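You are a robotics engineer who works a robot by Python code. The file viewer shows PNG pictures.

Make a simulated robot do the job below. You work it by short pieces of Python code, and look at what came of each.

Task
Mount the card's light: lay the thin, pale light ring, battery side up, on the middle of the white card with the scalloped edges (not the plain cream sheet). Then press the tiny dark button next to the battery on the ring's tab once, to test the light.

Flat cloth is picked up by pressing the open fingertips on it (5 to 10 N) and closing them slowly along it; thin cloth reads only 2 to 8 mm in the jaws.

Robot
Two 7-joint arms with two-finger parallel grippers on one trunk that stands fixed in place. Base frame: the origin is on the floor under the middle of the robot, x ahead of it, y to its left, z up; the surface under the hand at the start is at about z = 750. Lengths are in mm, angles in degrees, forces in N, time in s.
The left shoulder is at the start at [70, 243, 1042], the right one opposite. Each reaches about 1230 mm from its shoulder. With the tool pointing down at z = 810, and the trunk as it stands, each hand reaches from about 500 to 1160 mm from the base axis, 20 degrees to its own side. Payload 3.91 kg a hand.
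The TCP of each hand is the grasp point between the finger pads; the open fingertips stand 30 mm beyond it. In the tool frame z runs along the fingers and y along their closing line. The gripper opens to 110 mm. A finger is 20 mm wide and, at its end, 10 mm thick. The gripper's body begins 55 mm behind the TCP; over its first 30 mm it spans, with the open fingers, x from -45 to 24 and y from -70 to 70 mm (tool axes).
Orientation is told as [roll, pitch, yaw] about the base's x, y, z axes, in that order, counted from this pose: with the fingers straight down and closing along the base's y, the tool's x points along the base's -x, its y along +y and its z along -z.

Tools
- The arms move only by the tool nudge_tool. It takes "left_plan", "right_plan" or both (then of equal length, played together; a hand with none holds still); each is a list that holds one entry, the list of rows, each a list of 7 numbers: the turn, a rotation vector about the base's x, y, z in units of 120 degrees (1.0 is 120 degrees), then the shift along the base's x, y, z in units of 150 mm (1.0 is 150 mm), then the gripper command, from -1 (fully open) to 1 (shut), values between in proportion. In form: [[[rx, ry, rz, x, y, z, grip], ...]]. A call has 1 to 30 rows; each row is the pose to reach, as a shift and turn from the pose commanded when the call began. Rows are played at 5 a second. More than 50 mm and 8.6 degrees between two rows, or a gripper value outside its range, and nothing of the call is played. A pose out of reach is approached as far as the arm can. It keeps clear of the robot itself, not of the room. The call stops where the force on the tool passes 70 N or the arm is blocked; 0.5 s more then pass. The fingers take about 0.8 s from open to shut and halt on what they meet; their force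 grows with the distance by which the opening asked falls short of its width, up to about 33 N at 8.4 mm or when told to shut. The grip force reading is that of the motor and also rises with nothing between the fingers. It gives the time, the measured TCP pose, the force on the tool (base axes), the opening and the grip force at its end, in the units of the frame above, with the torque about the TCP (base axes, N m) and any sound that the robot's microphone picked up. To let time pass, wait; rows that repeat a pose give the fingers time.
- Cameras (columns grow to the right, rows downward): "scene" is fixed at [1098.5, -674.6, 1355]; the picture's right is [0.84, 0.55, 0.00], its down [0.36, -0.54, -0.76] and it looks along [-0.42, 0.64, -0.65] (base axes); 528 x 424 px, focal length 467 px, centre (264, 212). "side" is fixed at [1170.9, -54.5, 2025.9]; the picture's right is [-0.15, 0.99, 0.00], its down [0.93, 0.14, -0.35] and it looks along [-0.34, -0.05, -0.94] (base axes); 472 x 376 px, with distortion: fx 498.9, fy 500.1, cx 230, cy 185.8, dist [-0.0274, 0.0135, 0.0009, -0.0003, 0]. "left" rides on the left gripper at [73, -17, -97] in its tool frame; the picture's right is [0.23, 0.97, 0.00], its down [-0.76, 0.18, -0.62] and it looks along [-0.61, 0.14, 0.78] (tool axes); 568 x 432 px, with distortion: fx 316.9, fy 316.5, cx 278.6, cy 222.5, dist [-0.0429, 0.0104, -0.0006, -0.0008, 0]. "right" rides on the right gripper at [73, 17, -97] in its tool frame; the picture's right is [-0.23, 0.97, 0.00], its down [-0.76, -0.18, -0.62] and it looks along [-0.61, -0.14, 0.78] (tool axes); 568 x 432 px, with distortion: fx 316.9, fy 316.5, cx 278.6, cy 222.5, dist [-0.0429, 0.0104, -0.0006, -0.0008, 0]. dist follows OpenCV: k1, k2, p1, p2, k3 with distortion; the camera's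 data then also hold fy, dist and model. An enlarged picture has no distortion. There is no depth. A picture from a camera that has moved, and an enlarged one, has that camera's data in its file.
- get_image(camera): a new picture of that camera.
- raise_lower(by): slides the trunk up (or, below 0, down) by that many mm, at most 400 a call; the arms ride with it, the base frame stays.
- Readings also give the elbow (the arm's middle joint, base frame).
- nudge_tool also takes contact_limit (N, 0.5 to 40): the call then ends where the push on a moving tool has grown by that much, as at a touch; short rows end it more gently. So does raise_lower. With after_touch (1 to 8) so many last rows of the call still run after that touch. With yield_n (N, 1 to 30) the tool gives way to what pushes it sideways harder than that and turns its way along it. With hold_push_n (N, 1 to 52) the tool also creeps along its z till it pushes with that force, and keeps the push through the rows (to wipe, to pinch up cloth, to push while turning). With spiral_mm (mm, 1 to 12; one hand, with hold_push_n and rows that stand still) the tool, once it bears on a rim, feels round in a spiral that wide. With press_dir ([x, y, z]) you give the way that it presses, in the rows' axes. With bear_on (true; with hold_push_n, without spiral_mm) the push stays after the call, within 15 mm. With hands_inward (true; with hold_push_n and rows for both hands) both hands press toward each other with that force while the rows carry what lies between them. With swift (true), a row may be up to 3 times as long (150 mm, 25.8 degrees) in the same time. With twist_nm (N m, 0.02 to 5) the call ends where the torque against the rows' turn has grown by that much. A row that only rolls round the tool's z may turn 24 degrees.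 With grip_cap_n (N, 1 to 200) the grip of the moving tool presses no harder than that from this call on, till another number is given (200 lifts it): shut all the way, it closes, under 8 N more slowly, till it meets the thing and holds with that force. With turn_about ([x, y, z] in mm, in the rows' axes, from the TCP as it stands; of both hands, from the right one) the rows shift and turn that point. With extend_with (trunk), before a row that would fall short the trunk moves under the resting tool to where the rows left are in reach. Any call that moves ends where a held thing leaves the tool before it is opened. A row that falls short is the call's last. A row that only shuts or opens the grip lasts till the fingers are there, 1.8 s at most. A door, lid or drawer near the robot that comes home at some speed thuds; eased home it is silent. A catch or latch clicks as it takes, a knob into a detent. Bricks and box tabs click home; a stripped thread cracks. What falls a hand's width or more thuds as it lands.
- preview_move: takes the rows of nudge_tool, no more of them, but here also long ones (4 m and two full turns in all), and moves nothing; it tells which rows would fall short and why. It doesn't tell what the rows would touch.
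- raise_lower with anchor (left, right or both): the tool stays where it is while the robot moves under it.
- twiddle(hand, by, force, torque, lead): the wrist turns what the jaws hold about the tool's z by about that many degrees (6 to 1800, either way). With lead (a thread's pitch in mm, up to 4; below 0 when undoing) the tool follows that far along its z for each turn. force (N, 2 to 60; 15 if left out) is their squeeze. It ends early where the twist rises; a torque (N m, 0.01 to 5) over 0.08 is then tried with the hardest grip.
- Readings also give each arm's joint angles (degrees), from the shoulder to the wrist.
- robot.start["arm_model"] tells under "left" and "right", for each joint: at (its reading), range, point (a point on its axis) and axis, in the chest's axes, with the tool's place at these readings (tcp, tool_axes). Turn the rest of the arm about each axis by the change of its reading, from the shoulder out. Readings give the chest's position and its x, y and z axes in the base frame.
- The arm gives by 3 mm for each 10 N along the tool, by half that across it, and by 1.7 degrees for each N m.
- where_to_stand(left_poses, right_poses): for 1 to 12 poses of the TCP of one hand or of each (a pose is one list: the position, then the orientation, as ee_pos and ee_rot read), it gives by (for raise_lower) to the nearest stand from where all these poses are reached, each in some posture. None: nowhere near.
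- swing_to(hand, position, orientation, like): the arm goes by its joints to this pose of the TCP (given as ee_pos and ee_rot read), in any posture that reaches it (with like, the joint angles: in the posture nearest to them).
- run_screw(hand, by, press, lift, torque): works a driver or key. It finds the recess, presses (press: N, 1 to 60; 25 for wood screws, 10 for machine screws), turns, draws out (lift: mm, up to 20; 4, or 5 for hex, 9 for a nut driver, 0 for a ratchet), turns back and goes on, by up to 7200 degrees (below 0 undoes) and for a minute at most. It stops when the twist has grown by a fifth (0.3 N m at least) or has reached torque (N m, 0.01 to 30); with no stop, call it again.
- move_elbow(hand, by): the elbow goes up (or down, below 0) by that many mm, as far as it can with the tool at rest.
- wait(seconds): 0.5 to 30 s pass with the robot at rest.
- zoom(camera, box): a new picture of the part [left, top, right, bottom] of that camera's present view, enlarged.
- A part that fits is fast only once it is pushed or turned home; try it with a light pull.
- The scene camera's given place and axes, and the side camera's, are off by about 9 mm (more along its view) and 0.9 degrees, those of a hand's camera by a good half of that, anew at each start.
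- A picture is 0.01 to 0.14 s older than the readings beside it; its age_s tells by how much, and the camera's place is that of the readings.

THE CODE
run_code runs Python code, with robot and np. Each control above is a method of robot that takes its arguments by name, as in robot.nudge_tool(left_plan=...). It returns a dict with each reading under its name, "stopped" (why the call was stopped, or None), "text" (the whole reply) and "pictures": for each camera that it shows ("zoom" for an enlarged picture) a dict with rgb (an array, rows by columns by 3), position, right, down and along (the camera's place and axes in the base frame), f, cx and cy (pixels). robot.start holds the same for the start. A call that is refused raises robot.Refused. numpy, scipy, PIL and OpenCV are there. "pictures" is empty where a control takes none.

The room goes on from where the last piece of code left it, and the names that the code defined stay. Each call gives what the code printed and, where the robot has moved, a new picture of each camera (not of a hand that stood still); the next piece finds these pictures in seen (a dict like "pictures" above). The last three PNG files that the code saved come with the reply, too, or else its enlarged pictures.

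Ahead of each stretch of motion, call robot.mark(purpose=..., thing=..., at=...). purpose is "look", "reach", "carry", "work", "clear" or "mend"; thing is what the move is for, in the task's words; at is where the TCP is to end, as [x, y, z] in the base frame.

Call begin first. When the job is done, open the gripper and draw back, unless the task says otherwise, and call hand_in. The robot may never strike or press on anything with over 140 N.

Request:
begin()

```text
The code runs in /workdir/runs/start0.
t: 0.0
left_ee_pos: [816.2, 250.5, 1003.9]
left_ee_rot: [0.0, 0.2, 0.1]
left_wrist_force: [-0.4, -0.1, -0.2]
left_wrist_torque: [0.02, 0.01, -0.01]
left_finger_gap: 110.0
left_finger_force: 0.1
left_joint angles: [80.1, 41.8, -58.2, 95.9, 84.3, -115.4, 50.7]
left_elbow: [490.4, 579.3, 988.9]
right_ee_pos: [664.4, -340.9, 993.4]
right_ee_rot: [0.0, 0.1, 0.0]
right_wrist_force: [0.3, 0.7, -0.5]
right_wrist_torque: [-0.01, 0.0, 0.0]
right_finger_gap: 109.8
right_finger_force: 0.0
right_joint angles: [79.7, 61.0, -59.8, 116.8, 94.8, -110.8, 55.2]
right_elbow: [357.0, -698.8, 1007.4]
trunk travel left (down, up): [-487.0, 453.0]
chest position: [10.6, -1.1, 1041.5]
chest axes: [[1.0, 0.0, -0.0095], [0.0, 1.0, 0.0009], [0.0095, -0.0009, 1.0]]
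at 0 s; pictures: scene, right, left, side
```

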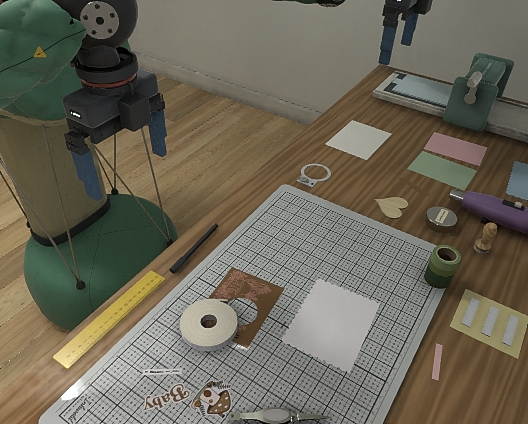

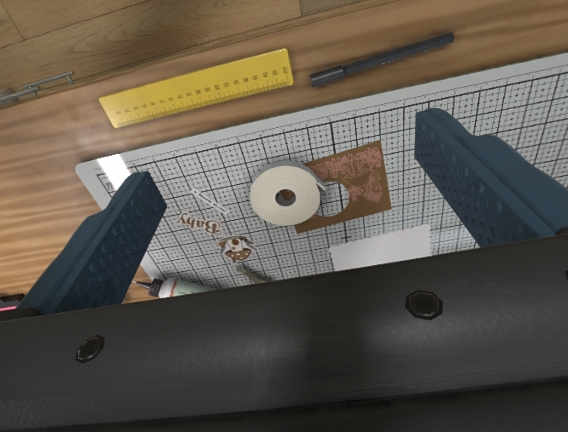

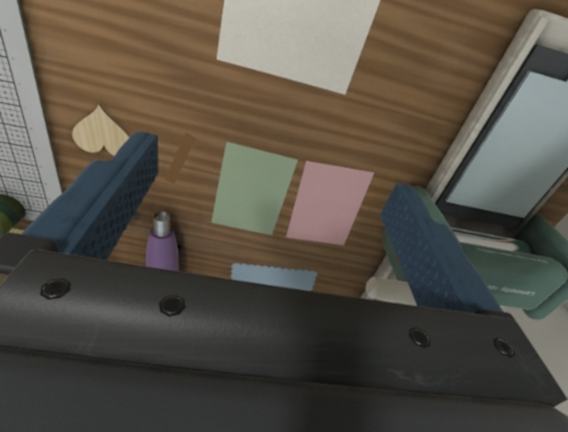

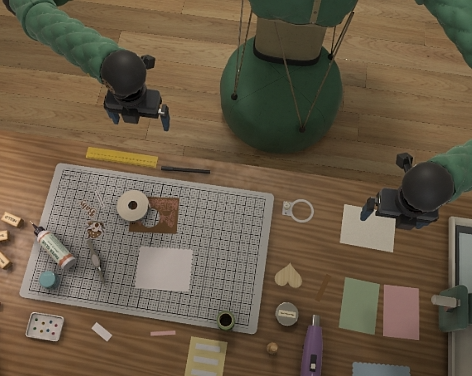

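```python
from PIL import Image
print(robot.start.keys())
def save(p,name):
    Image.fromarray(np.asarray(p['rgb']).astype(np.uint8)).save(name)
def meta(p): return {k:v for k,v in p.items() if k!='rgb'}
z1=robot.zoom(camera='scene',box=[285,150,345,198])['pictures']['zoom']
z2=robot.zoom(camera='side',box=[272,188,326,232])['pictures']['zoom']
print(meta(z1),z1['rgb'].shape);print(meta(z2),z2['rgb'].shape)
save(z1,'z1.png');save(z2,'z2.png')
for k,p in robot.start['pictures'].items(): print(k,meta(p))
print(robot.start['arm_model'])
```

```text
dict_keys(['stopped', 'text', 't', 'left_ee_pos', 'left_ee_rot', 'left_wrist_force', 'left_wrist_torque', 'left_finger_gap', 'left_finger_force', 'left_joint angles', 'left_elbow', 'right_ee_pos', 'right_ee_rot', 'right_wrist_force', 'right_wrist_torque', 'right_finger_gap', 'right_finger_force', 'right_joint angles', 'right_elbow', 'trunk travel left (down, up)', 'chest position', 'chest axes', 'pictures', 'arm_model'])
{'position': array([1098.5, -674.6, 1355. ]), 'right': array([0.8371, 0.547 , 0.    ]), 'down': array([ 0.3551, -0.5434, -0.7606]), 'along': array([-0.4161,  0.6367, -0.6492]), 'f': 4112.2, 'cx': -184.8, 'cy': 546.4, 'age_s': 0.016} (424, 528, 3)
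{'position': array([1170.9,  -54.5, 2025.9]), 'right': array([-0.1533,  0.9882,  0.    ]), 'down': array([ 0.9266,  0.1438, -0.3476]), 'along': array([-0.3435, -0.0533, -0.9376]), 'f': 4271.0, 'cx': -355.6, 'cy': -18.6, 'age_s': 0.024} (376, 472, 3)
scene {'position': array([1098.5, -674.6, 1355. ]), 'right': array([0.8371, 0.547 , 0.    ]), 'down': array([ 0.3551, -0.5434, -0.7606]), 'along': array([-0.4161,  0.6367, -0.6492]), 'f': 467.3, 'cx': 264.0, 'cy': 212.0, 'age_s': 0.016}
right {'position': array([ 590.6, -322. , 1091.8]), 'right': array([0.2269, 0.974 , 0.    ]), 'down': array([ 0.7624, -0.1776,  0.6222]), 'along': array([ 0.606 , -0.1411, -0.7828]), 'f': 316.9, 'cx': 278.6, 'cy': 222.5, 'fy': 316.5, 'dist': array([-0.0429,  0.0104, -0.0006, -0.0008,  0.    ]), 'model': 'radial', 'age_s': 0.015}
left {'position': array([ 743.6,  235.1, 1101.3]), 'right': array([-0.2262,  0.9741,  0.0015]), 'down': array([0.7623, 0.176 , 0.6229]), 'along': array([ 0.6065,  0.142 , -0.7823]), 'f': 316.9, 'cx': 278.6, 'cy': 222.5, 'fy': 316.5, 'dist': array([-0.0429,  0.0104, -0.0006, -0.0008,  0.    ]), 'model': 'radial', 'age_s': 0.017}
side {'position': array([1170.9,  -54.5, 2025.9]), 'right': array([-0.1533,  0.9882,  0.    ]), 'down': array([ 0.9266,  0.1438, -0.3476]), 'along': array([-0.3435, -0.0533, -0.9376]), 'f': 498.9, 'cx': 230.0, 'cy': 185.8, 'fy': 500.1, 'dist': array([-0.0274,  0.0135,  0.0009, -0.0003,  0.    ]), 'model': 'radial', 'age_s': 0.024}
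{'left': {'at': [80.14, 41.78, -58.15, 95.91, 84.26, -115.43, 50.69], 'range': [[-66.0, 170.0], [-23.0, 147.0], [-147.0, 147.0], [2.0, 144.0], [-164.0, 164.0], [-115.0, 115.0], [-172.0, 172.0]], 'point': [[60.1, 156.8, 1.2], [60.1, 243.5, 1.1], [179.4, 351.5, -18.6], [481.9, 580.2, -48.5], [601.8, 490.8, 18.9], [793.5, 253.8, 168.2], [794.4, 253.8, 113.2]], 'axis': [[0.0, -1.0, 0.0009], [0.1618, 0.0009, 0.9868], [-0.7359, -0.6661, 0.1213], [0.2095, -0.3943, -0.8948], [-0.5647, 0.6983, -0.4399], [-0.7733, -0.6339, -0.0135], [-0.0179, 0.0005, 0.9998]], 'slides': [False, False, False, False, False, False, False], 'tcp': [796.9, 253.7, -21.8], 'tool_axes': [[-0.9998, -0.0005, -0.0179], [-0.0005, 1.0, -0.0005], [0.0179, -0.0005, -0.9998]]}, 'right': {'at': [79.69, 61.05, -59.84, 116.8, 94.75, -110.8, 55.24], 'range': [[-66.0, 170.0], [-23.0, 147.0], [-147.0, 147.0], [2.0, 144.0], [-164.0, 164.0], [-115.0, 115.0], [-172.0, 172.0]], 'point': [[60.0, -154.9, 1.5], [60.0, -241.5, 1.5], [137.4, -383.5, -11.6], [348.9, -699.3, -28.8], [462.7, -598.5, 32.7], [641.4, -337.6, 156.2], [642.4, -337.7, 101.2]], 'axis': [[0.0, -1.0, 0.0009], [-0.1696, -0.0009, -0.9855], [0.4771, -0.8751, -0.0813], [-0.2867, -0.2424, 0.9269], [0.5265, 0.7684, 0.3638], [0.8214, -0.5702, 0.0155], [0.0181, -0.0012, -0.9998]], 'slides': [False, False, False, False, False, False, False], 'tcp': [644.9, -337.9, -33.7], 'tool_axes': [[-0.9998, 0.0, -0.0181], [0.0, 1.0, -0.0012], [0.0181, -0.0012, -0.9998]]}}
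at 0 s; pictures: z1.png, z2.png
```

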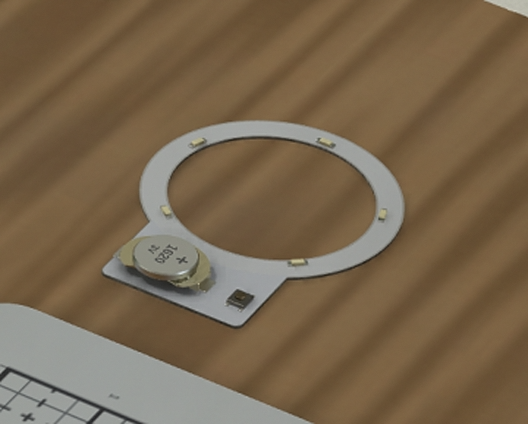

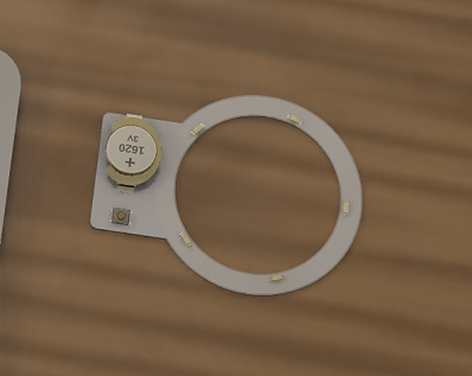

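```python
import cv2
def ray(p,u,v):
    if 'dist' in p:
        K=np.array([[p['f'],0,p['cx']],[0,p.get('fy',p['f']),p['cy']],[0,0,1.]])
        x,y=cv2.undistortPoints(np.array([[[u,v]]],float),K,np.array(p['dist'],float))[0,0]
    else:
        x=(u-p['cx'])/p['f']; y=(v-p['cy'])/p['f']
    d=x*np.array(p['right'])+y*np.array(p['down'])+np.array(p['along'])
    return np.array(p['position'],float),d/np.linalg.norm(d)
def onz(p,u,v,z):
    o,d=ray(p,u,v); return o+d*(z-o[2])/d[2]
def tri(*obs):
    A=np.zeros((3,3));b=np.zeros(3);R=[]
    for p,u,v in obs:
        o,d=ray(p,u,v);M=np.eye(3)-np.outer(d,d);A+=M;b+=M@o;R.append((o,M))
    X=np.linalg.solve(A,b)
    return X,[round(float(np.linalg.norm(M@(X-o))),1) for o,M in R]
def proj(p,X):
    X=np.atleast_2d(X)-np.array(p['position'])
    x=X@p['right'];y=X@p['down'];z=X@p['along'];x=x/z;y=y/z
    if 'dist' in p:
        k1,k2,p1,p2,k3=p['dist'];r=x*x+y*y;s=1+k1*r+k2*r*r+k3*r**3
        x,y=x*s+2*p1*x*y+p2*(r+2*x*x),y*s+p1*(r+2*y*y)+2*p2*x*y
    return np.stack([p['f']*x+p['cx'],p.get('fy',p['f'])*y+p['cy']],1)
np.set_printoptions(precision=2,suppress=True)
for n,a,b in [('button',(240,297),(121,215)),('batt',(165,254),(131,146)),('tabcorner near button',(238,327),(91,229)),('tabcorner near batt',(101,273),(103,113)),('led',(297,262),(185,240)),('led2',(383,214),(276,278)),('led3',(326,142),(346,208)),('led4',(197,142),(294,119))]:
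    print(n,tri((z1,*a),(z2,*b)),onz(z1,*a,752),onz(z2,*b,752))
c1=robot.zoom(camera='scene',box=[265,270,395,380])['pictures']['zoom']
c2=robot.zoom(camera='side',box=[122,235,206,302])['pictures']['zoom']
save(c1,'c1.png');save(c2,'c2.png')
```

```text
button (array([760.79,  30.09, 769.43]), [3.0, 3.0]) [747.38  51.48 752.  ] [758.18  31.84 752.  ]
batt (array([739.83,  30.32, 773.55]), [2.7, 2.7]) [723.45  56.83 752.  ] [735.21  32.34 752.  ]
tabcorner near button (array([765.61,  21.5 , 767.78]), [3.5, 3.5]) [752.74  40.67 752.  ] [764.14  23.14 752.  ]
tabcorner near batt (array([728.53,  20.69, 769.13]), [3.1, 3.1]) [714.19  41.43 752.  ] [725.71  22.39 752.  ]
led (array([765.34,  50.47, 768.78]), [3.2, 3.2]) [752.24  71.69 752.  ] [763.21  52.46 752.  ]
led2 (array([773.26,  79.43, 768.57]), [3.0, 3.0]) [760.72 101.21 752.  ] [771.11  81.7  752.  ]
led3 (array([747.73,  98.36, 768.95]), [3.0, 3.0]) [734.18 121.23 752.  ] [745.15 100.95 752.  ]
led4 (array([721.76,  79.42, 770.07]), [3.0, 3.0]) [706.61 103.21 752.  ] [718.48  81.96 752.  ]
at 0 s; pictures: c1.png, c2.png
```

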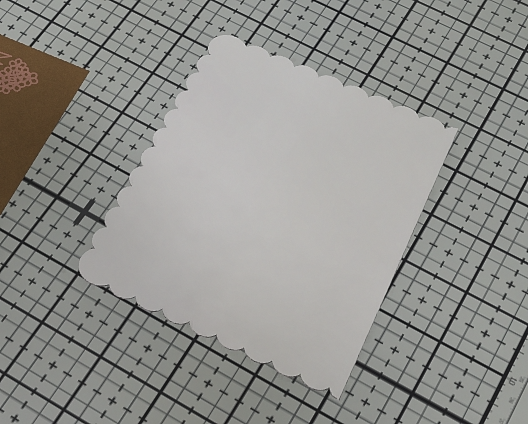

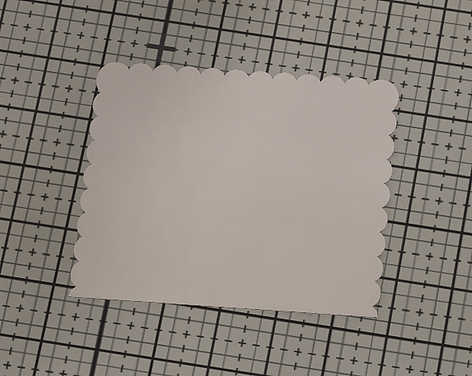

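```python
for n,a,b in [('card fold corner -y',(338,398),(68,296)),('card fold corner +y',(458,128),(378,317)),('sc -y',(84,280),(101,67)),('sc +y',(214,35),(394,85))]:
    print(n,tri((c1,*a),(c2,*b)),onz(c1,*a,753),onz(c2,*b,753))
def Z(cam,box,name):
    p=robot.zoom(camera=cam,box=box)['pictures']['zoom'];save(p,name);return p
r1=Z('right',[310,190,450,296],'r1.png')
s1=Z('scene',[50,90,190,202],'s1.png')
s2=Z('side',[90,70,190,150],'s2.png')
```

```text
card fold corner -y (array([1011.6 , -321.76,  768.7 ]), [3.7, 3.7]) [1005.44 -312.15  753.  ] [1013.37 -324.85  753.  ]
card fold corner +y (array([ 999.82, -183.64,  767.41]), [3.2, 3.2]) [ 994.06 -171.37  753.  ] [1001.15 -184.94  753.  ]
sc -y (array([ 909.01, -329.74,  769.22]), [2.3, 2.3]) [ 901.36 -320.21  753.  ] [ 907.94 -332.85  753.  ]
sc +y (array([ 894.64, -195.76,  769.78]), [4.4, 4.4]) [ 884.08 -181.86  753.  ] [ 895.46 -196.89  753.  ]
at 0 s; pictures: r1.png, s1.png, s2.png
```

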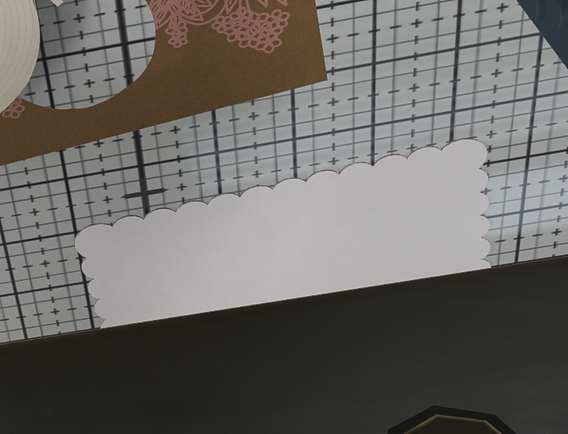

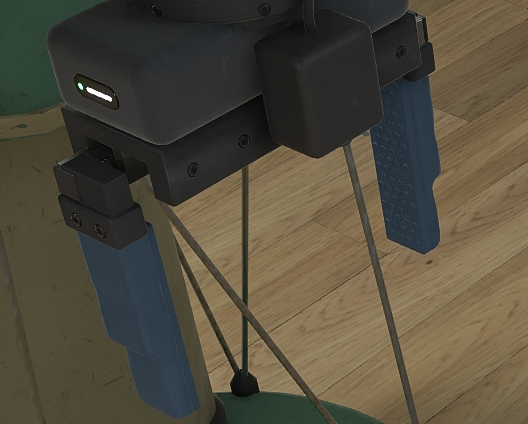

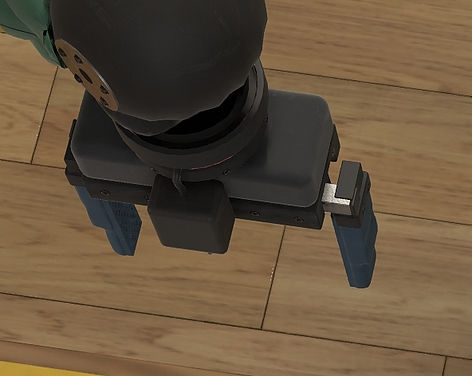

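```python
f1=Z('right',[105,155,195,223],'f1.png')
f2=Z('right',[395,95,485,163],'f2.png')
f3=Z('scene',[135,125,180,161],'f3.png')
from scipy.spatial.transform import Rotation as Rot
R0=np.diag([-1.,1,-1])
def Rtool(rot): return Rot.from_euler('xyz',rot,degrees=True).as_matrix()@R0
st=robot.start
P=np.array(st['right_ee_pos']);Rr=Rtool(st['right_ee_rot'])
print(P,st['right_ee_rot'])
for sx in (-10,10):
    for y in (55,65):
        print(sx,y,proj(f1,P+Rr@[sx,-y,30]),proj(f2,P+Rr@[sx,y,30]),proj(f3,P+Rr@[sx,y,30]))
print(meta(f1)); print(Rr.T@(f1['position']-P))
```

```text
[ 664.4 -340.9  993.4] [0.0, 0.1, 0.0]
-10 55 [[444.17 390.75]] [[  0.69 497.85]] [[362.08 504.43]]
-10 65 [[332.8  412.38]] [[136.2  471.54]] [[416.6  465.72]]
10 55 [[332.66 188.54]] [[  0.16 254.07]] [[242.28 453.75]]
10 65 [[213.38 213.8 ]] [[148.08 222.75]] [[297.25 415.97]]
{'position': array([ 590.6, -322. , 1091.8]), 'right': array([0.23, 0.97, 0.  ]), 'down': array([ 0.76, -0.18,  0.62]), 'along': array([ 0.61, -0.14, -0.78]), 'f': 1957.9, 'cx': 1085.6, 'cy': 426.2, 'age_s': 0.015}
[ 73.97  18.9  -98.27]
at 0 s; pictures: f1.png, f2.png, f3.png
```

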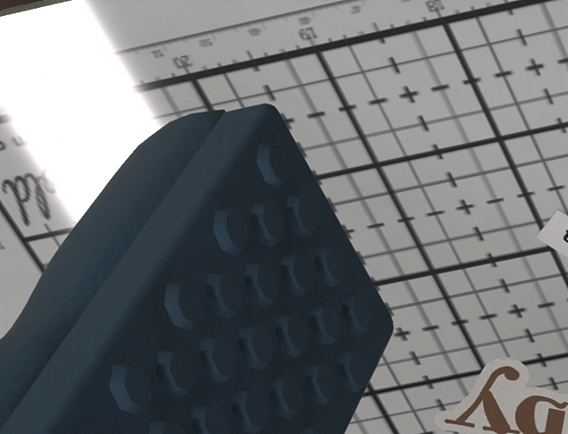

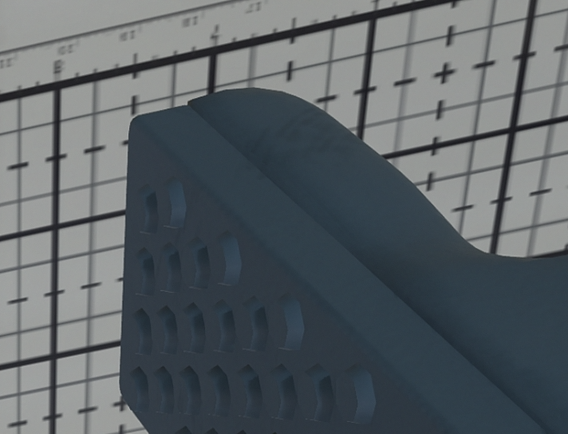

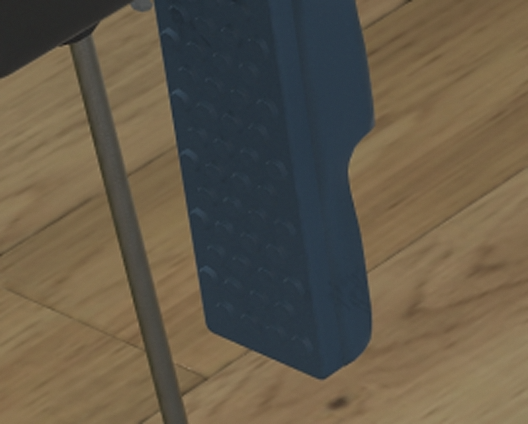

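```python
from scipy.optimize import least_squares
def corr(p,e):
    # e: rotation (deg) and shift (mm) in the camera's own axes
    q=dict(p);M=np.stack([p['right'],p['down'],p['along']],1)
    M2=M@Rot.from_rotvec(np.radians(e[:3])).as_matrix()
    q['right'],q['down'],q['along']=M2[:,0],M2[:,1],M2[:,2]
    q['position']=np.array(p['position'])+M@np.array(e[3:6]);return q
fo=[(f1,(10,-54.9,30),(272,101)),(f1,(-10,-54.9,30),(396,326)),(f2,(10,54.9,30),(129.5,117)),(f2,(-10,54.9,30),(119.5,394))]
def res(e):
    r=[]
    for p,X,uv in fo:
        X=np.array(X,float);X[0]*=e[6]/10
        r+=list((proj(corr(p,e),P+Rr@X)[0]-uv)/3)
    return np.r_[r,e[:3]/0.5,e[3:5]/5,e[5]/10,(e[6]-10)/1]
s=least_squares(res,np.r_[np.zeros(6),10]);print(s.x,s.fun)
eR=s.x[:6]
g1=Z('right',[130,130,270,236],'g1.png')
g2=Z('right',[300,90,440,196],'g2.png')
g3=Z('right',[428,50,568,156],'g3.png')
```

```text
[-0.05 -0.04 -0.03 -1.83  4.06 16.55  9.63] [-0.1   0.16  0.15 -0.14  0.17 -0.09 -0.23  0.1  -0.11 -0.09 -0.05 -0.37
  0.81  1.65 -0.37]
at 0 s; pictures: g1.png, g2.png, g3.png
```

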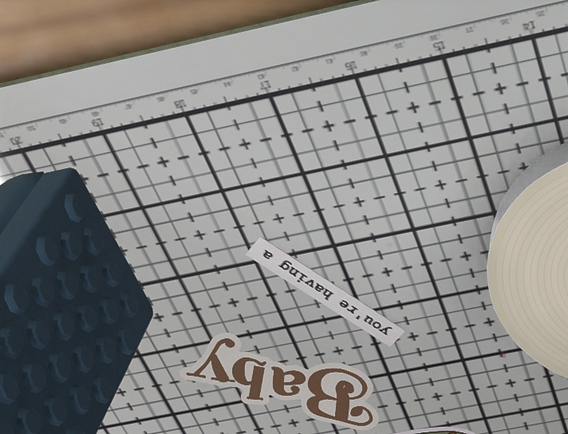

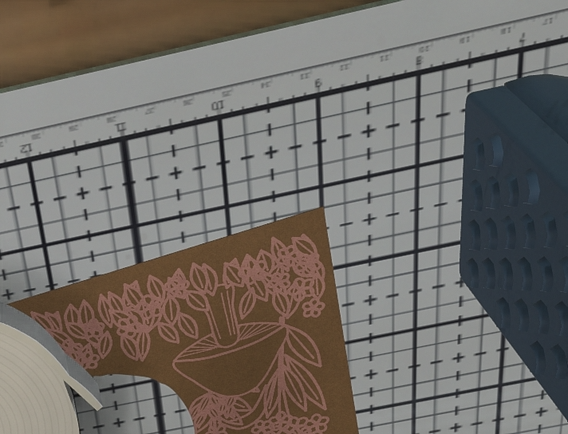

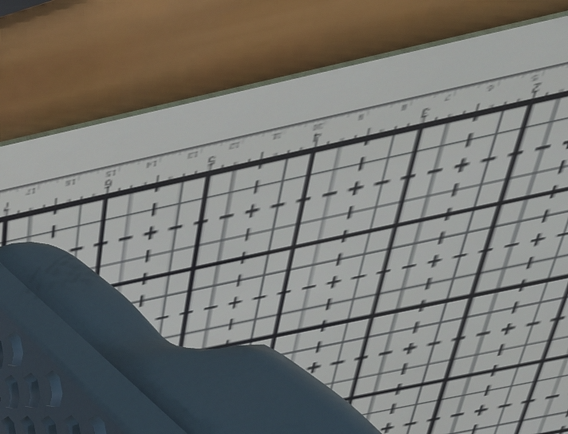

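```python
go=[(g1,(20,0),(24,151)),(g1,(19,0),(105,134)),(g1,(18,0),(187,114)),(g1,(17,0),(271,95)),(g1,(16,0),(356,76)),(g1,(15,0),(443,56)),(g1,(14,0),(532,36)),(g1,(18,1),(228,188)),(g1,(16,1),(391,150)),(g1,(16,2),(423,220)),
(g2,(12,0),(29,158)),(g2,(11,0),(124,137)),(g2,(10,0),(220,115)),(g2,(9,0),(319,93)),(g2,(8,0),(419,71)),(g2,(8,1),(418,166)),(g2,(8,2),(417,255)),(g2,(8,3),(417,337)),
(g3,(6,0),(106,196)),(g3,(5,0),(209,173)),(g3,(4,0),(314,149)),(g3,(3,0),(421,125)),(g3,(2,0),(531,100)),(g3,(4,1),(294,247)),(g3,(3,2),(374,315)),(r1,(11,6),(145,192))]
def matpt(m,i,j):
    x0,y0,z0,th,s=m[:5];th=np.radians(th)
    ex=np.array([np.cos(th),np.sin(th),0]);ey=np.array([-np.sin(th),np.cos(th),0])
    i=np.asarray(i,float)[...,None];j=np.asarray(j,float)[...,None]
    sj=s*(m[5] if len(m)>5 else 1)
    return np.array([x0,y0,z0])+ex*j*sj-ey*(i-11)*s
for p,ij,uv in go: print(ij,onz(p,*uv,753),onz(corr(p,eR),*uv,753))
m1=Z('side',[15,150,285,345],'m1.png')
m2=Z('scene',[220,175,450,360],'m2.png')
```

```text
(20, 0) [ 729.78 -531.56  753.  ] [ 738.54 -530.51  753.  ]
(19, 0) [ 730.09 -505.41  753.  ] [ 738.84 -505.13  753.  ]
(18, 0) [ 729.58 -479.05  753.  ] [ 738.33 -479.55  753.  ]
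(17, 0) [ 729.5  -452.81  753.  ] [ 738.24 -454.08  753.  ]
(16, 0) [ 729.48 -426.81  753.  ] [ 738.22 -428.85  753.  ]
(15, 0) [ 729.31 -400.68  753.  ] [ 738.05 -403.5   753.  ]
(14, 0) [ 729.27 -374.54  753.  ] [ 738.   -378.15  753.  ]
(18, 1) [ 755.34 -477.39  753.  ] [ 763.33 -477.95  753.  ]
(16, 1) [ 754.3  -424.81  753.  ] [ 762.3  -426.92  753.  ]
(16, 2) [ 779.63 -423.1   753.  ] [ 786.87 -425.27  753.  ]
(12, 0) [ 729.06 -321.71  753.  ] [ 737.78 -326.92  753.  ]
(11, 0) [ 729.12 -295.3   753.  ] [ 737.83 -301.32  753.  ]
(10, 0) [ 728.96 -269.16  753.  ] [ 737.66 -275.98  753.  ]
(9, 0) [ 728.99 -242.79  753.  ] [ 737.68 -250.44  753.  ]
(8, 0) [ 729.07 -216.74  753.  ] [ 737.76 -225.19  753.  ]
(8, 1) [ 755.91 -216.6   753.  ] [ 763.77 -225.05  753.  ]
(8, 2) [ 783.52 -216.47  753.  ] [ 790.54 -224.92  753.  ]
(8, 3) [ 811.46 -216.06  753.  ] [ 817.64 -224.52  753.  ]
(6, 0) [ 729.45 -164.36  753.  ] [ 738.11 -174.45  753.  ]
(5, 0) [ 729.44 -138.04  753.  ] [ 738.09 -148.96  753.  ]
(4, 0) [ 729.29 -111.85  753.  ] [ 737.93 -123.6   753.  ]
(3, 0) [729.25 -85.76 753.  ] [737.89 -98.34 753.  ]
(2, 0) [729.13 -59.58 753.  ] [737.76 -73.   753.  ]
(4, 1) [ 755.87 -111.59  753.  ] [ 763.7  -123.34  753.  ]
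(3, 2) [782.12 -84.92 753.  ] [789.12 -97.5  753.  ]
(11, 6) [ 900.66 -295.32  753.  ] [ 904.23 -301.35  753.  ]
at 0 s; pictures: m1.png, m2.png
```

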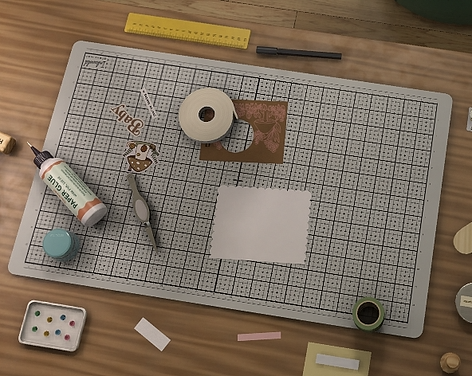

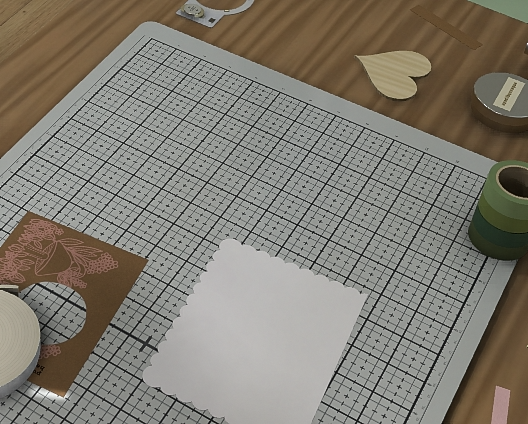

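```python
h1=Z('right',[90,30,310,197],'h1.png')
h2=Z('scene',[45,255,195,375],'h2.png')
h3=Z('side',[78,130,188,218],'h3.png')
```

```text
at 0 s; pictures: h1.png, h2.png, h3.png
```

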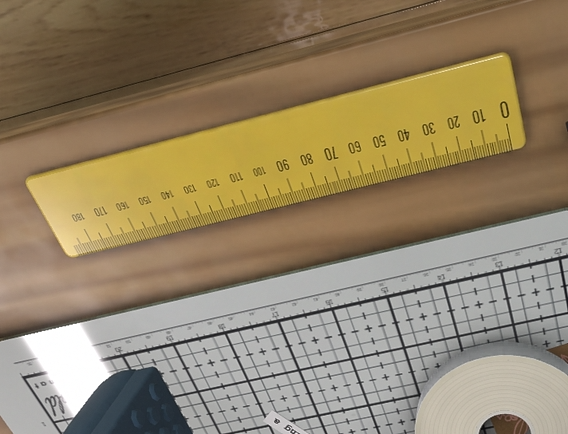

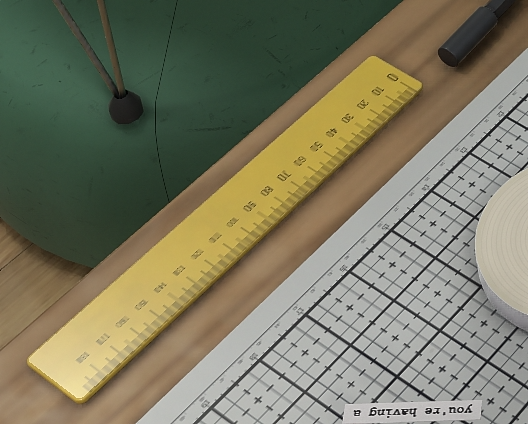

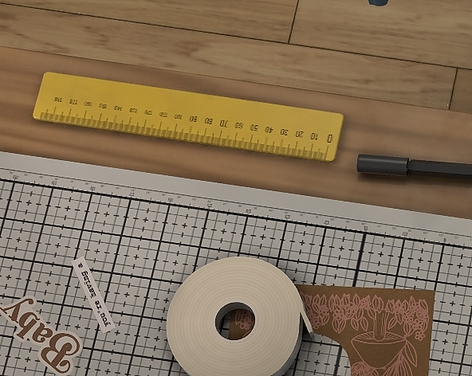

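```python
# camera ids: 0 right hand, 1 scene, 2 side
pts={
'rul0':([(0,h1,(505,110)),(1,h2,(393,77)),(2,h3,(330,139))],2),
'rul180':([(0,h1,(78.5,217)),(1,h2,(83,357.5)),(2,h3,(58,100))],2),
'brown1':([(0,g2,(324,207)),(2,h3,(435,291))],3),
'brown2':([(0,r1,(327,80)),(1,c1,(89,71))],3),
'cross':([(0,r1,(145,192)),(1,c1,(85,210)),(2,c2,(162,48))],2.5),
'g11':([(0,g2,(124,137)),(2,h3,(365,235))],2.5),
'fold-':([(1,c1,(338,398)),(2,c2,(68,296))],3),
'fold+':([(1,c1,(458,128)),(2,c2,(378,317))],3),
'notch-':([(0,r1,(113,226)),(1,c1,(93,247)),(2,c2,(129,69))],3),
'notch+':([(0,r1,(441,152)),(1,c1,(209,53)),(2,c2,(369,83))],3),
'button':([(1,z1,(240,297)),(2,z2,(121,215))],3),
'batt':([(1,z1,(165,254)),(2,z2,(131,146))],6),
'tab1':([(1,z1,(238,327)),(2,z2,(91,229))],1),
'tab2':([(1,z1,(101,273)),(2,z2,(103,113))],1),
'led1':([(1,z1,(297,262)),(2,z2,(185,240))],2),
'led2':([(1,z1,(383,214)),(2,z2,(276,278))],2),
'led3':([(1,z1,(326,142)),(2,z2,(346,208))],2),
'led4':([(1,z1,(197,142)),(2,z2,(294,119))],2),
'led5':([(1,z1,(167,210)),(2,z2,(198,130))],2)}
names=list(pts)
fo2=[(0,p,X,uv) for p,X,uv in fo]+[(1,f3,(-10,54.9,30),(318,380)),(1,f3,(10,54.9,30),(206,331))]
def resB(v):
    E=v[:18].reshape(3,6);zt=v[18];X=v[19:].reshape(-1,3);r=[]
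    for n,x in zip(names,X):
        for c,p,uv in pts[n][0]: r+=list((proj(corr(p,E[c]),x)[0]-uv)/1.5)
        r.append((x[2]-zt-pts[n][1])/1.0)
    for c,p,Xf,uv in fo2:
        Xf=np.array(Xf,float);Xf[0]*=.963
        r+=list((proj(corr(p,E[c]),P+Rr@Xf)[0]-uv)/4)
    r+=list(E[0]/[.5,.5,.5,5,5,15])+list(E[1]/[.9,.9,.9,9,9,25])+list(E[2]/[.9,.9,.9,9,9,25])+[(zt-750)/10]
    return np.array(r)
v0=np.r_[eR,np.zeros(12),750,np.concatenate([onz(pts[n][0][0][1],*pts[n][0][0][2],752) for n in names])]
sB=least_squares(resB,v0,loss='soft_l1');E=sB.x[:18].reshape(3,6);print(E,sB.x[18],np.abs(sB.fun).max(),sB.cost)
W=dict(zip(names,sB.x[19:].reshape(-1,3)))
for n in names: print(n,W[n])
print(np.mean([W['led%d'%i] for i in range(1,6)],0))
```

```text
[[ 0.4  -0.2  -0.15 -1.38  5.09 16.72]
 [-0.13  0.71 -0.72 -4.35 11.01  6.91]
 [-0.11  0.21  0.18 -2.87  2.33 12.01]] 753.8267936368444 1.2230275603064034 8.055978522947228
rul0 [ 674.08 -337.35  755.85]
rul180 [ 673.97 -515.59  755.59]
brown1 [ 765.65 -251.65  756.97]
brown2 [ 863.   -241.51  756.94]
cross [ 897.73 -302.06  756.33]
g11 [ 734.65 -302.    755.99]
fold- [1014.91 -320.56  756.74]
fold+ [1003.62 -182.48  756.72]
notch- [ 909.72 -314.83  757.13]
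notch+ [ 900.42 -205.37  757.7 ]
button [764.63  32.42 756.17]
batt [743.56  32.89 759.67]
tab1 [769.26  23.85 754.47]
tab2 [732.01  23.4  754.85]
led1 [769.2   52.82 755.68]
led2 [777.32  81.7  755.88]
led3 [751.72 100.81 755.92]
led4 [725.43  82.18 756.18]
led5 [733.35  53.07 756.06]
[751.4   74.12 755.94]
at 0 s; pictures: none, as the robot has not moved
```

```python
cmdP=np.array(st['right_ee_pos'],float);cmdR=Rot.from_euler('xyz',st['right_ee_rot'],degrees=True);cmdG=-1.
def gv(gap): return 1-gap/55
def ease(s): return s*s*(3-2*s)
def rows_to(pos,rot=None,g=None,n=8,arc=0):
    d=np.array(pos,float)-cmdP
    rv=np.zeros(3) if rot is None else (Rot.from_euler('xyz',rot,degrees=True)*cmdR.inv()).as_rotvec(degrees=True)
    g=cmdG if g is None else g
    R=[]
    for k in range(1,n+1):
        s=ease(k/n)
        R.append(list(rv*s/120)+list((d*s+[0,0,arc*np.sin(np.pi*k/n)])/150)+[cmdG+(g-cmdG)*s])
    return [[float(x) for x in r] for r in R]
def show(r):
    print({k:r[k] for k in r if k in('stopped','t') or (k.startswith('right_') )})
def play(rows,**kw):
    global cmdP,cmdR,cmdG,last
    r=robot.nudge_tool(right_plan=[rows],**kw);last=r
    if r['stopped'] is None:
        cmdP=cmdP+150*np.array(rows[-1][3:6]);cmdR=Rot.from_rotvec(120*np.array(rows[-1][:3]),degrees=True)*cmdR
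    else:
        cmdP=np.array(r['right_ee_pos'],float);cmdR=Rot.from_euler('xyz',r['right_ee_rot'],degrees=True)
    cmdG=rows[-1][6];print(r['text']);return r
tgt=[743.5,33,850]
rows=rows_to(tgt,[0,0,0.7],gv(34),n=14)
pv=robot.preview_move(right_plan=[rows]);print(pv['text'])
print(robot.where_to_stand(right_poses=[[743.5,33,785,0,0,0.7],[952,-297,788,0,0,5],[980,-295,786,0,8,5]])['text'])
```

```text
every row is in reach
by: 0.0
at 0 s; pictures: scene, side
```

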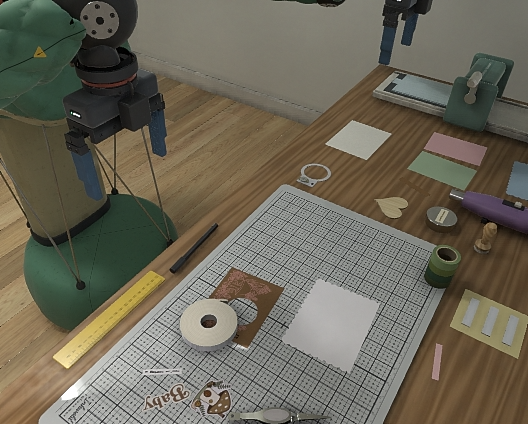

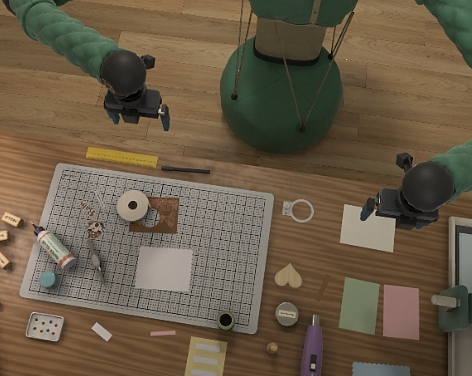

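```python
robot.mark(purpose='reach',thing='light ring',at=tgt)
rA=play(rows)
a0=robot.get_image(camera='right')['pictures']['right']
uv=proj(corr(a0,E[0]),[750,60,755])[0];print(uv)
a1=Z('right',[int(uv[0]-100),int(uv[1]-76),int(uv[0]+100),int(uv[1]+76)] if uv[1]>76 else [int(uv[0]-100),0,int(uv[0]+100),152],'a1.png')
a2=Z('scene',[265,115,365,195],'a2.png')
```

```text
t: 4.1
left_ee_pos: [815.3, 254.0, 1003.1]
left_ee_rot: [-0.1, 0.2, 0.1]
left_wrist_force: [-0.3, 0.1, -0.5]
left_wrist_torque: [-0.01, 0.03, -0.03]
left_finger_gap: 110.0
left_finger_force: 0.0
left_joint angles: [79.9, 41.6, -57.6, 96.1, 84.1, -116.0, 50.8]
left_elbow: [494.1, 578.0, 985.2]
right_ee_pos: [743.8, 35.0, 852.4]
right_ee_rot: [-0.3, -0.4, 0.6]
right_wrist_force: [-0.5, -0.5, 0.7]
right_wrist_torque: [-0.01, 0.0, 0.05]
right_finger_gap: 35.3
right_finger_force: 0.2
right_joint angles: [82.9, 24.8, -80.1, 101.5, 84.1, -98.0, 75.0]
right_elbow: [573.1, -436.6, 982.5]
right joints allow a turn about the tool's z of: [100.0, -240.0]
trunk travel left (down, up): [-487.0, 453.0]
chest position: [10.0, 0.8, 1039.6]
chest axes: [[0.9999, 0.0, -0.0109], [0.0, 1.0, -0.0016], [0.0109, 0.0016, 0.9999]]
[328.19 107.62]
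at 4 s; pictures: scene, right, side, a1.png, a2.png
```

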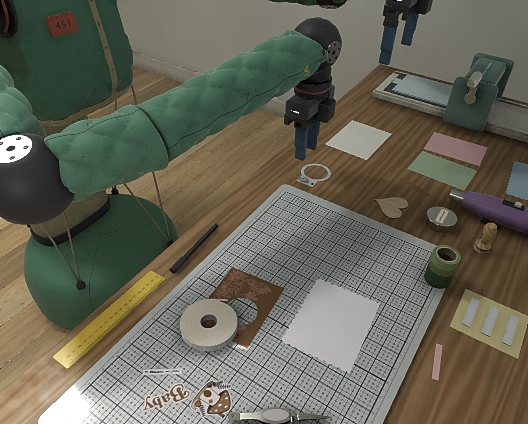

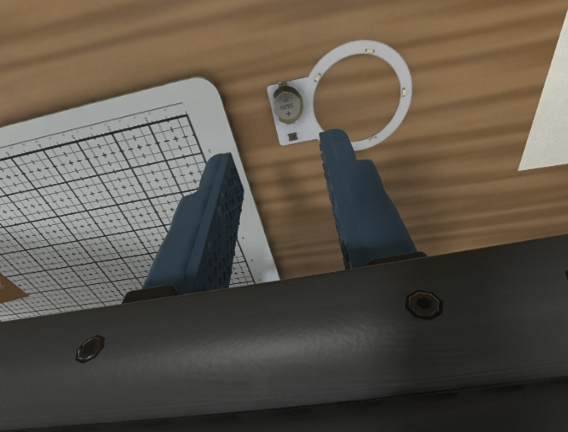

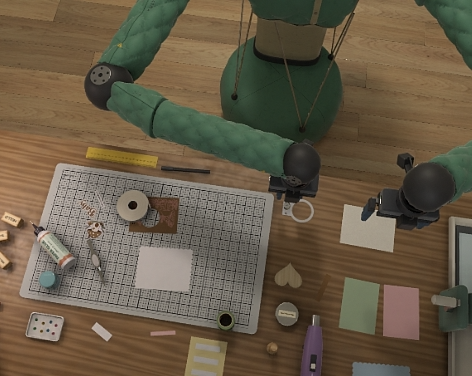

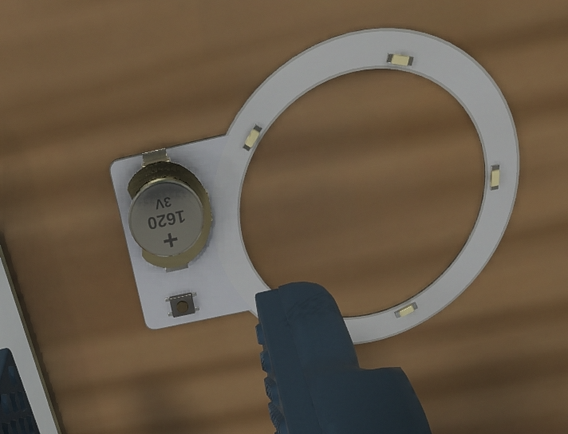

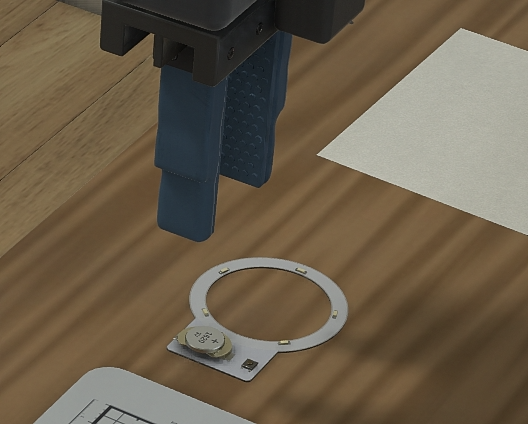

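```python
a3=Z('right',[250,72,352,150],'a3.png')
a4=Z('right',[195,115,355,237],'a4.png')
a5=Z('scene',[286,146,340,189],'a5.png')
PA=np.array(rA['right_ee_pos']);RA=Rtool(rA['right_ee_rot'])
print(RA.T@(a3['position']-PA), RA.T@a3['along'],Rr.T@f1['along'])
print(robot.wait.__doc__)
```

```text
[ 72.74  16.56 -98.3 ] [-0.6  -0.14  0.78] [-0.61 -0.14  0.78]
None
at 4 s; pictures: a3.png, a4.png, a5.png
```

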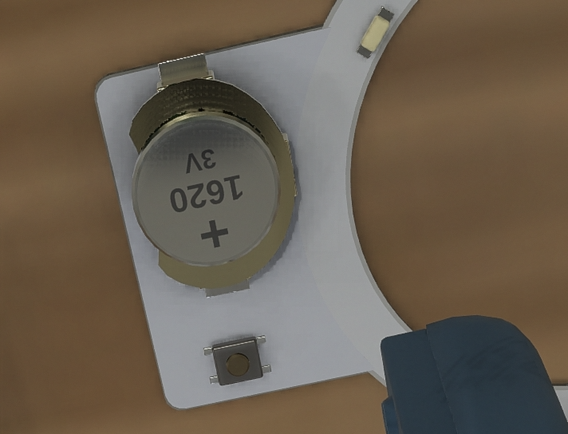

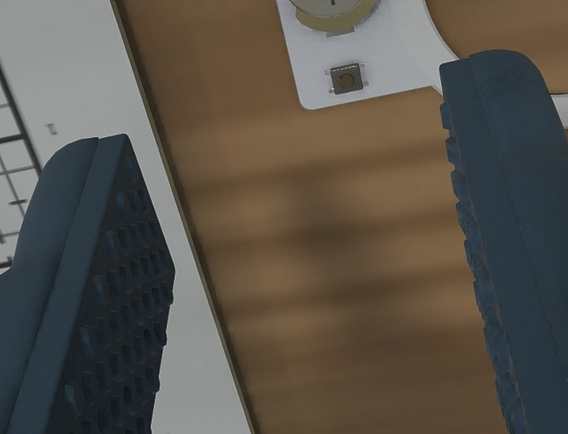

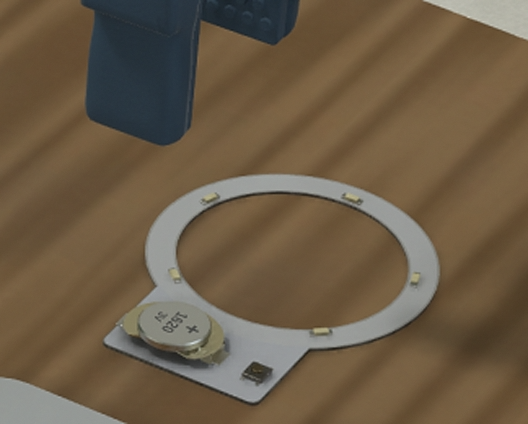

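```python
# model: hand camera = tool pose (per stop, near its reading) * mount (fitted)
Mn=np.array([[-0.23,0.97,0],[-0.76,-0.18,-0.62],[-0.61,-0.14,0.78]]).T
u_,_,vt_=np.linalg.svd(Mn);Mn=u_@vt_;tn=np.array([73,17,-97.])
stops={'S':(P,Rr),'A':(PA,RA)}
def handcam(p,Pt,Rt,e):
    q=dict(p);M=Rt@Mn;q['right'],q['down'],q['along']=M.T;q['position']=Pt+Rt@tn;return corr(q,e)
obs={n:[(('S' if c==0 else c),p,uv) for c,p,uv in pts[n][0]] for n in names};hts={n:pts[n][1] for n in names}
for n,p,uv in [('button',a3,(238,364)),('batt',a3,(206,191)),('tab1',a3,(169,405.5)),('tab2',a3,(98,81)),('led5',a3,(376,33)),('led2',a1,(406,311)),('led3',a1,(495.5,177)),('led4',a1,(400,60))]:
    obs[n].append(('A',p,uv))
hsig={n:1. for n in names};hsig['batt']=3;hsig['button']=3
# finger corners: (camera, stop, picture, sign x, sign y, gap, pixel)
fobs=[('S','S',f1,1,-1,109.8,(272,101)),('S','S',f1,-1,-1,109.8,(396,326)),('S','S',f2,1,1,109.8,(129.5,117)),('S','S',f2,-1,1,109.8,(119.5,394)),
(1,'S',f3,-1,1,109.8,(318,380)),(1,'S',f3,1,1,109.8,(206,331)),
('A','A',a4,1,-1,35.3,(127,133)),('A','A',a4,-1,-1,35.3,(176,268)),('A','A',a4,1,1,35.3,(439,63)),(1,'A',a5,-1,1,35.3,(277,46))]
def BA(v0=None):
    ns=list(obs);ss=list(stops)
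    def unpack(v):
        E=v[:18].reshape(3,6);zt,hw,dl=v[18:21];D=v[21:21+6*len(ss)].reshape(-1,6);X=v[21+6*len(ss):].reshape(-1,3)
        T={k:(stops[k][0]+d[3:],Rot.from_rotvec(d[:3],degrees=True).as_matrix()@stops[k][1]) for k,d in zip(ss,D)}
        return E,zt,hw,dl,D,T,X
    def f(v):
        E,zt,hw,dl,D,T,X=unpack(v);r=[];cache={}
        def cam(c,p):
            if id(p) not in cache: cache[id(p)]=corr(p,E[c]) if c in(1,2) else handcam(p,*T[c],E[0])
            return cache[id(p)]
        for n,x in zip(ns,X):
            for c,p,uv in obs[n]: r+=list((proj(cam(c,p),x)[0]-uv)/1.5)
            r.append((x[2]-zt-hts[n])/hsig[n])
        for c,k,p,sx,sy,gap,uv in fobs:
            r+=list((proj(cam(c,p),T[k][0]+T[k][1]@[sx*hw,sy*(gap/2+dl),30])[0]-uv)/3)
        r+=list(E[0]/[.6,.6,.6,5,5,15])+list(E[1]/[.9,.9,.9,9,9,25])+list(E[2]/[.9,.9,.9,9,9,25])+[(zt-750)/10,hw-10,dl/1.5]+list((D/[.2,.2,.2,1,1,1]).ravel())
        return np.array(r)
    v0=np.r_[E.ravel(),753,9.7,0,np.zeros(6*len(ss)),np.concatenate([W[n] for n in ns])]
    s=least_squares(f,v0,loss='soft_l1');E_,zt,hw,dl,D,T,X=unpack(s.x)
    print('E',E_,'table',zt,'hw',hw,'dl',dl,'D',D,'max',np.abs(s.fun).max(),'cost',s.cost)
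    return E_,T,dict(zip(ns,X))
E,T,W=BA()
for n in W: print(n,W[n])
print('ring centre',np.mean([W['led%d'%i] for i in range(1,6)],0))
```

```text
E [[ 0.83  0.09 -0.25 -0.5   6.19 13.21]
 [-0.16  0.61 -0.79 -1.22 10.98  1.07]
 [-0.08  0.22  0.06  1.28  4.17 -1.35]] table 749.3945537815871 hw 9.678792944412976 dl 0.754972536067717 D [[-0.02  0.05  0.03 -0.07  0.18 -0.34]
 [ 0.01  0.02 -0.    0.01 -0.15  0.45]] max 1.6913843129460513 cost 11.629693761952717
rul0 [ 672.83 -336.03  751.49]
rul180 [ 672.98 -516.67  751.28]
brown1 [ 765.62 -248.76  752.69]
brown2 [ 864.09 -238.36  752.59]
cross [ 899.29 -299.68  751.8 ]
g11 [ 734.27 -300.    751.62]
fold- [1018.14 -318.19  752.33]
fold+ [1006.43 -178.35  752.33]
notch- [ 911.42 -312.59  752.55]
notch+ [ 901.91 -201.66  753.37]
button [764.    38.94 751.8 ]
batt [742.69  39.41 755.33]
tab1 [768.27  29.96 749.94]
tab2 [730.7   30.23 750.05]
led1 [768.39  59.58 751.18]
led2 [776.46  88.88 751.25]
led3 [750.49 108.13 751.31]
led4 [724.    89.29 751.69]
led5 [731.96  59.65 751.52]
ring centre [750.26  81.11 751.39]
at 4 s; pictures: none, as the robot has not moved
```

```python
cmdP=T['A'][0].copy();cmdR=Rot.from_euler('xyz',rA['right_ee_rot'],degrees=True)
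tgt=[742.7,39.6,792]
robot.mark(purpose='reach',thing='light ring',at=tgt)
rB=play(rows_to(tgt,[0,0,0],n=6))
b1=Z('right',[205,85,385,222],'b1.png')
b2=Z('scene',[286,150,340,193],'b2.png')
b3=Z('right',[290,40,480,184],'b3.png')
PB=np.array(rB['right_ee_pos']);RB=Rtool(rB['right_ee_rot']);print(RB.T@(b1['position']-PB))
```

```text
t: 5.5
left_ee_pos: [815.4, 254.1, 1003.1]
left_ee_rot: [-0.1, 0.2, 0.1]
left_wrist_force: [0.8, 0.2, 0.0]
left_wrist_torque: [0.0, 0.01, 0.01]
left_finger_gap: 110.0
left_finger_force: 0.0
left_joint angles: [79.9, 41.6, -57.6, 96.1, 84.1, -116.0, 50.8]
left_elbow: [494.1, 578.0, 985.2]
right_ee_pos: [741.2, 39.0, 791.6]
right_ee_rot: [0.4, 0.4, 0.1]
right_wrist_force: [0.3, 0.8, 0.2]
right_wrist_torque: [0.05, 0.01, -0.01]
right_finger_gap: 35.3
right_finger_force: 0.1
right_joint angles: [78.9, 24.7, -81.6, 100.9, 80.7, -95.0, 75.0]
right_elbow: [568.4, -434.7, 951.5]
right joints allow a turn about the tool's z of: [100.0, -240.0]
trunk travel left (down, up): [-487.0, 453.0]
chest position: [10.2, 0.8, 1039.7]
chest axes: [[0.9999, 0.0, -0.011], [0.0, 1.0, -0.0016], [0.011, 0.0016, 0.9999]]
[ 73.05  17.1  -97.08]
at 6 s; pictures: scene, right, side, b1.png, b2.png, b3.png
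```

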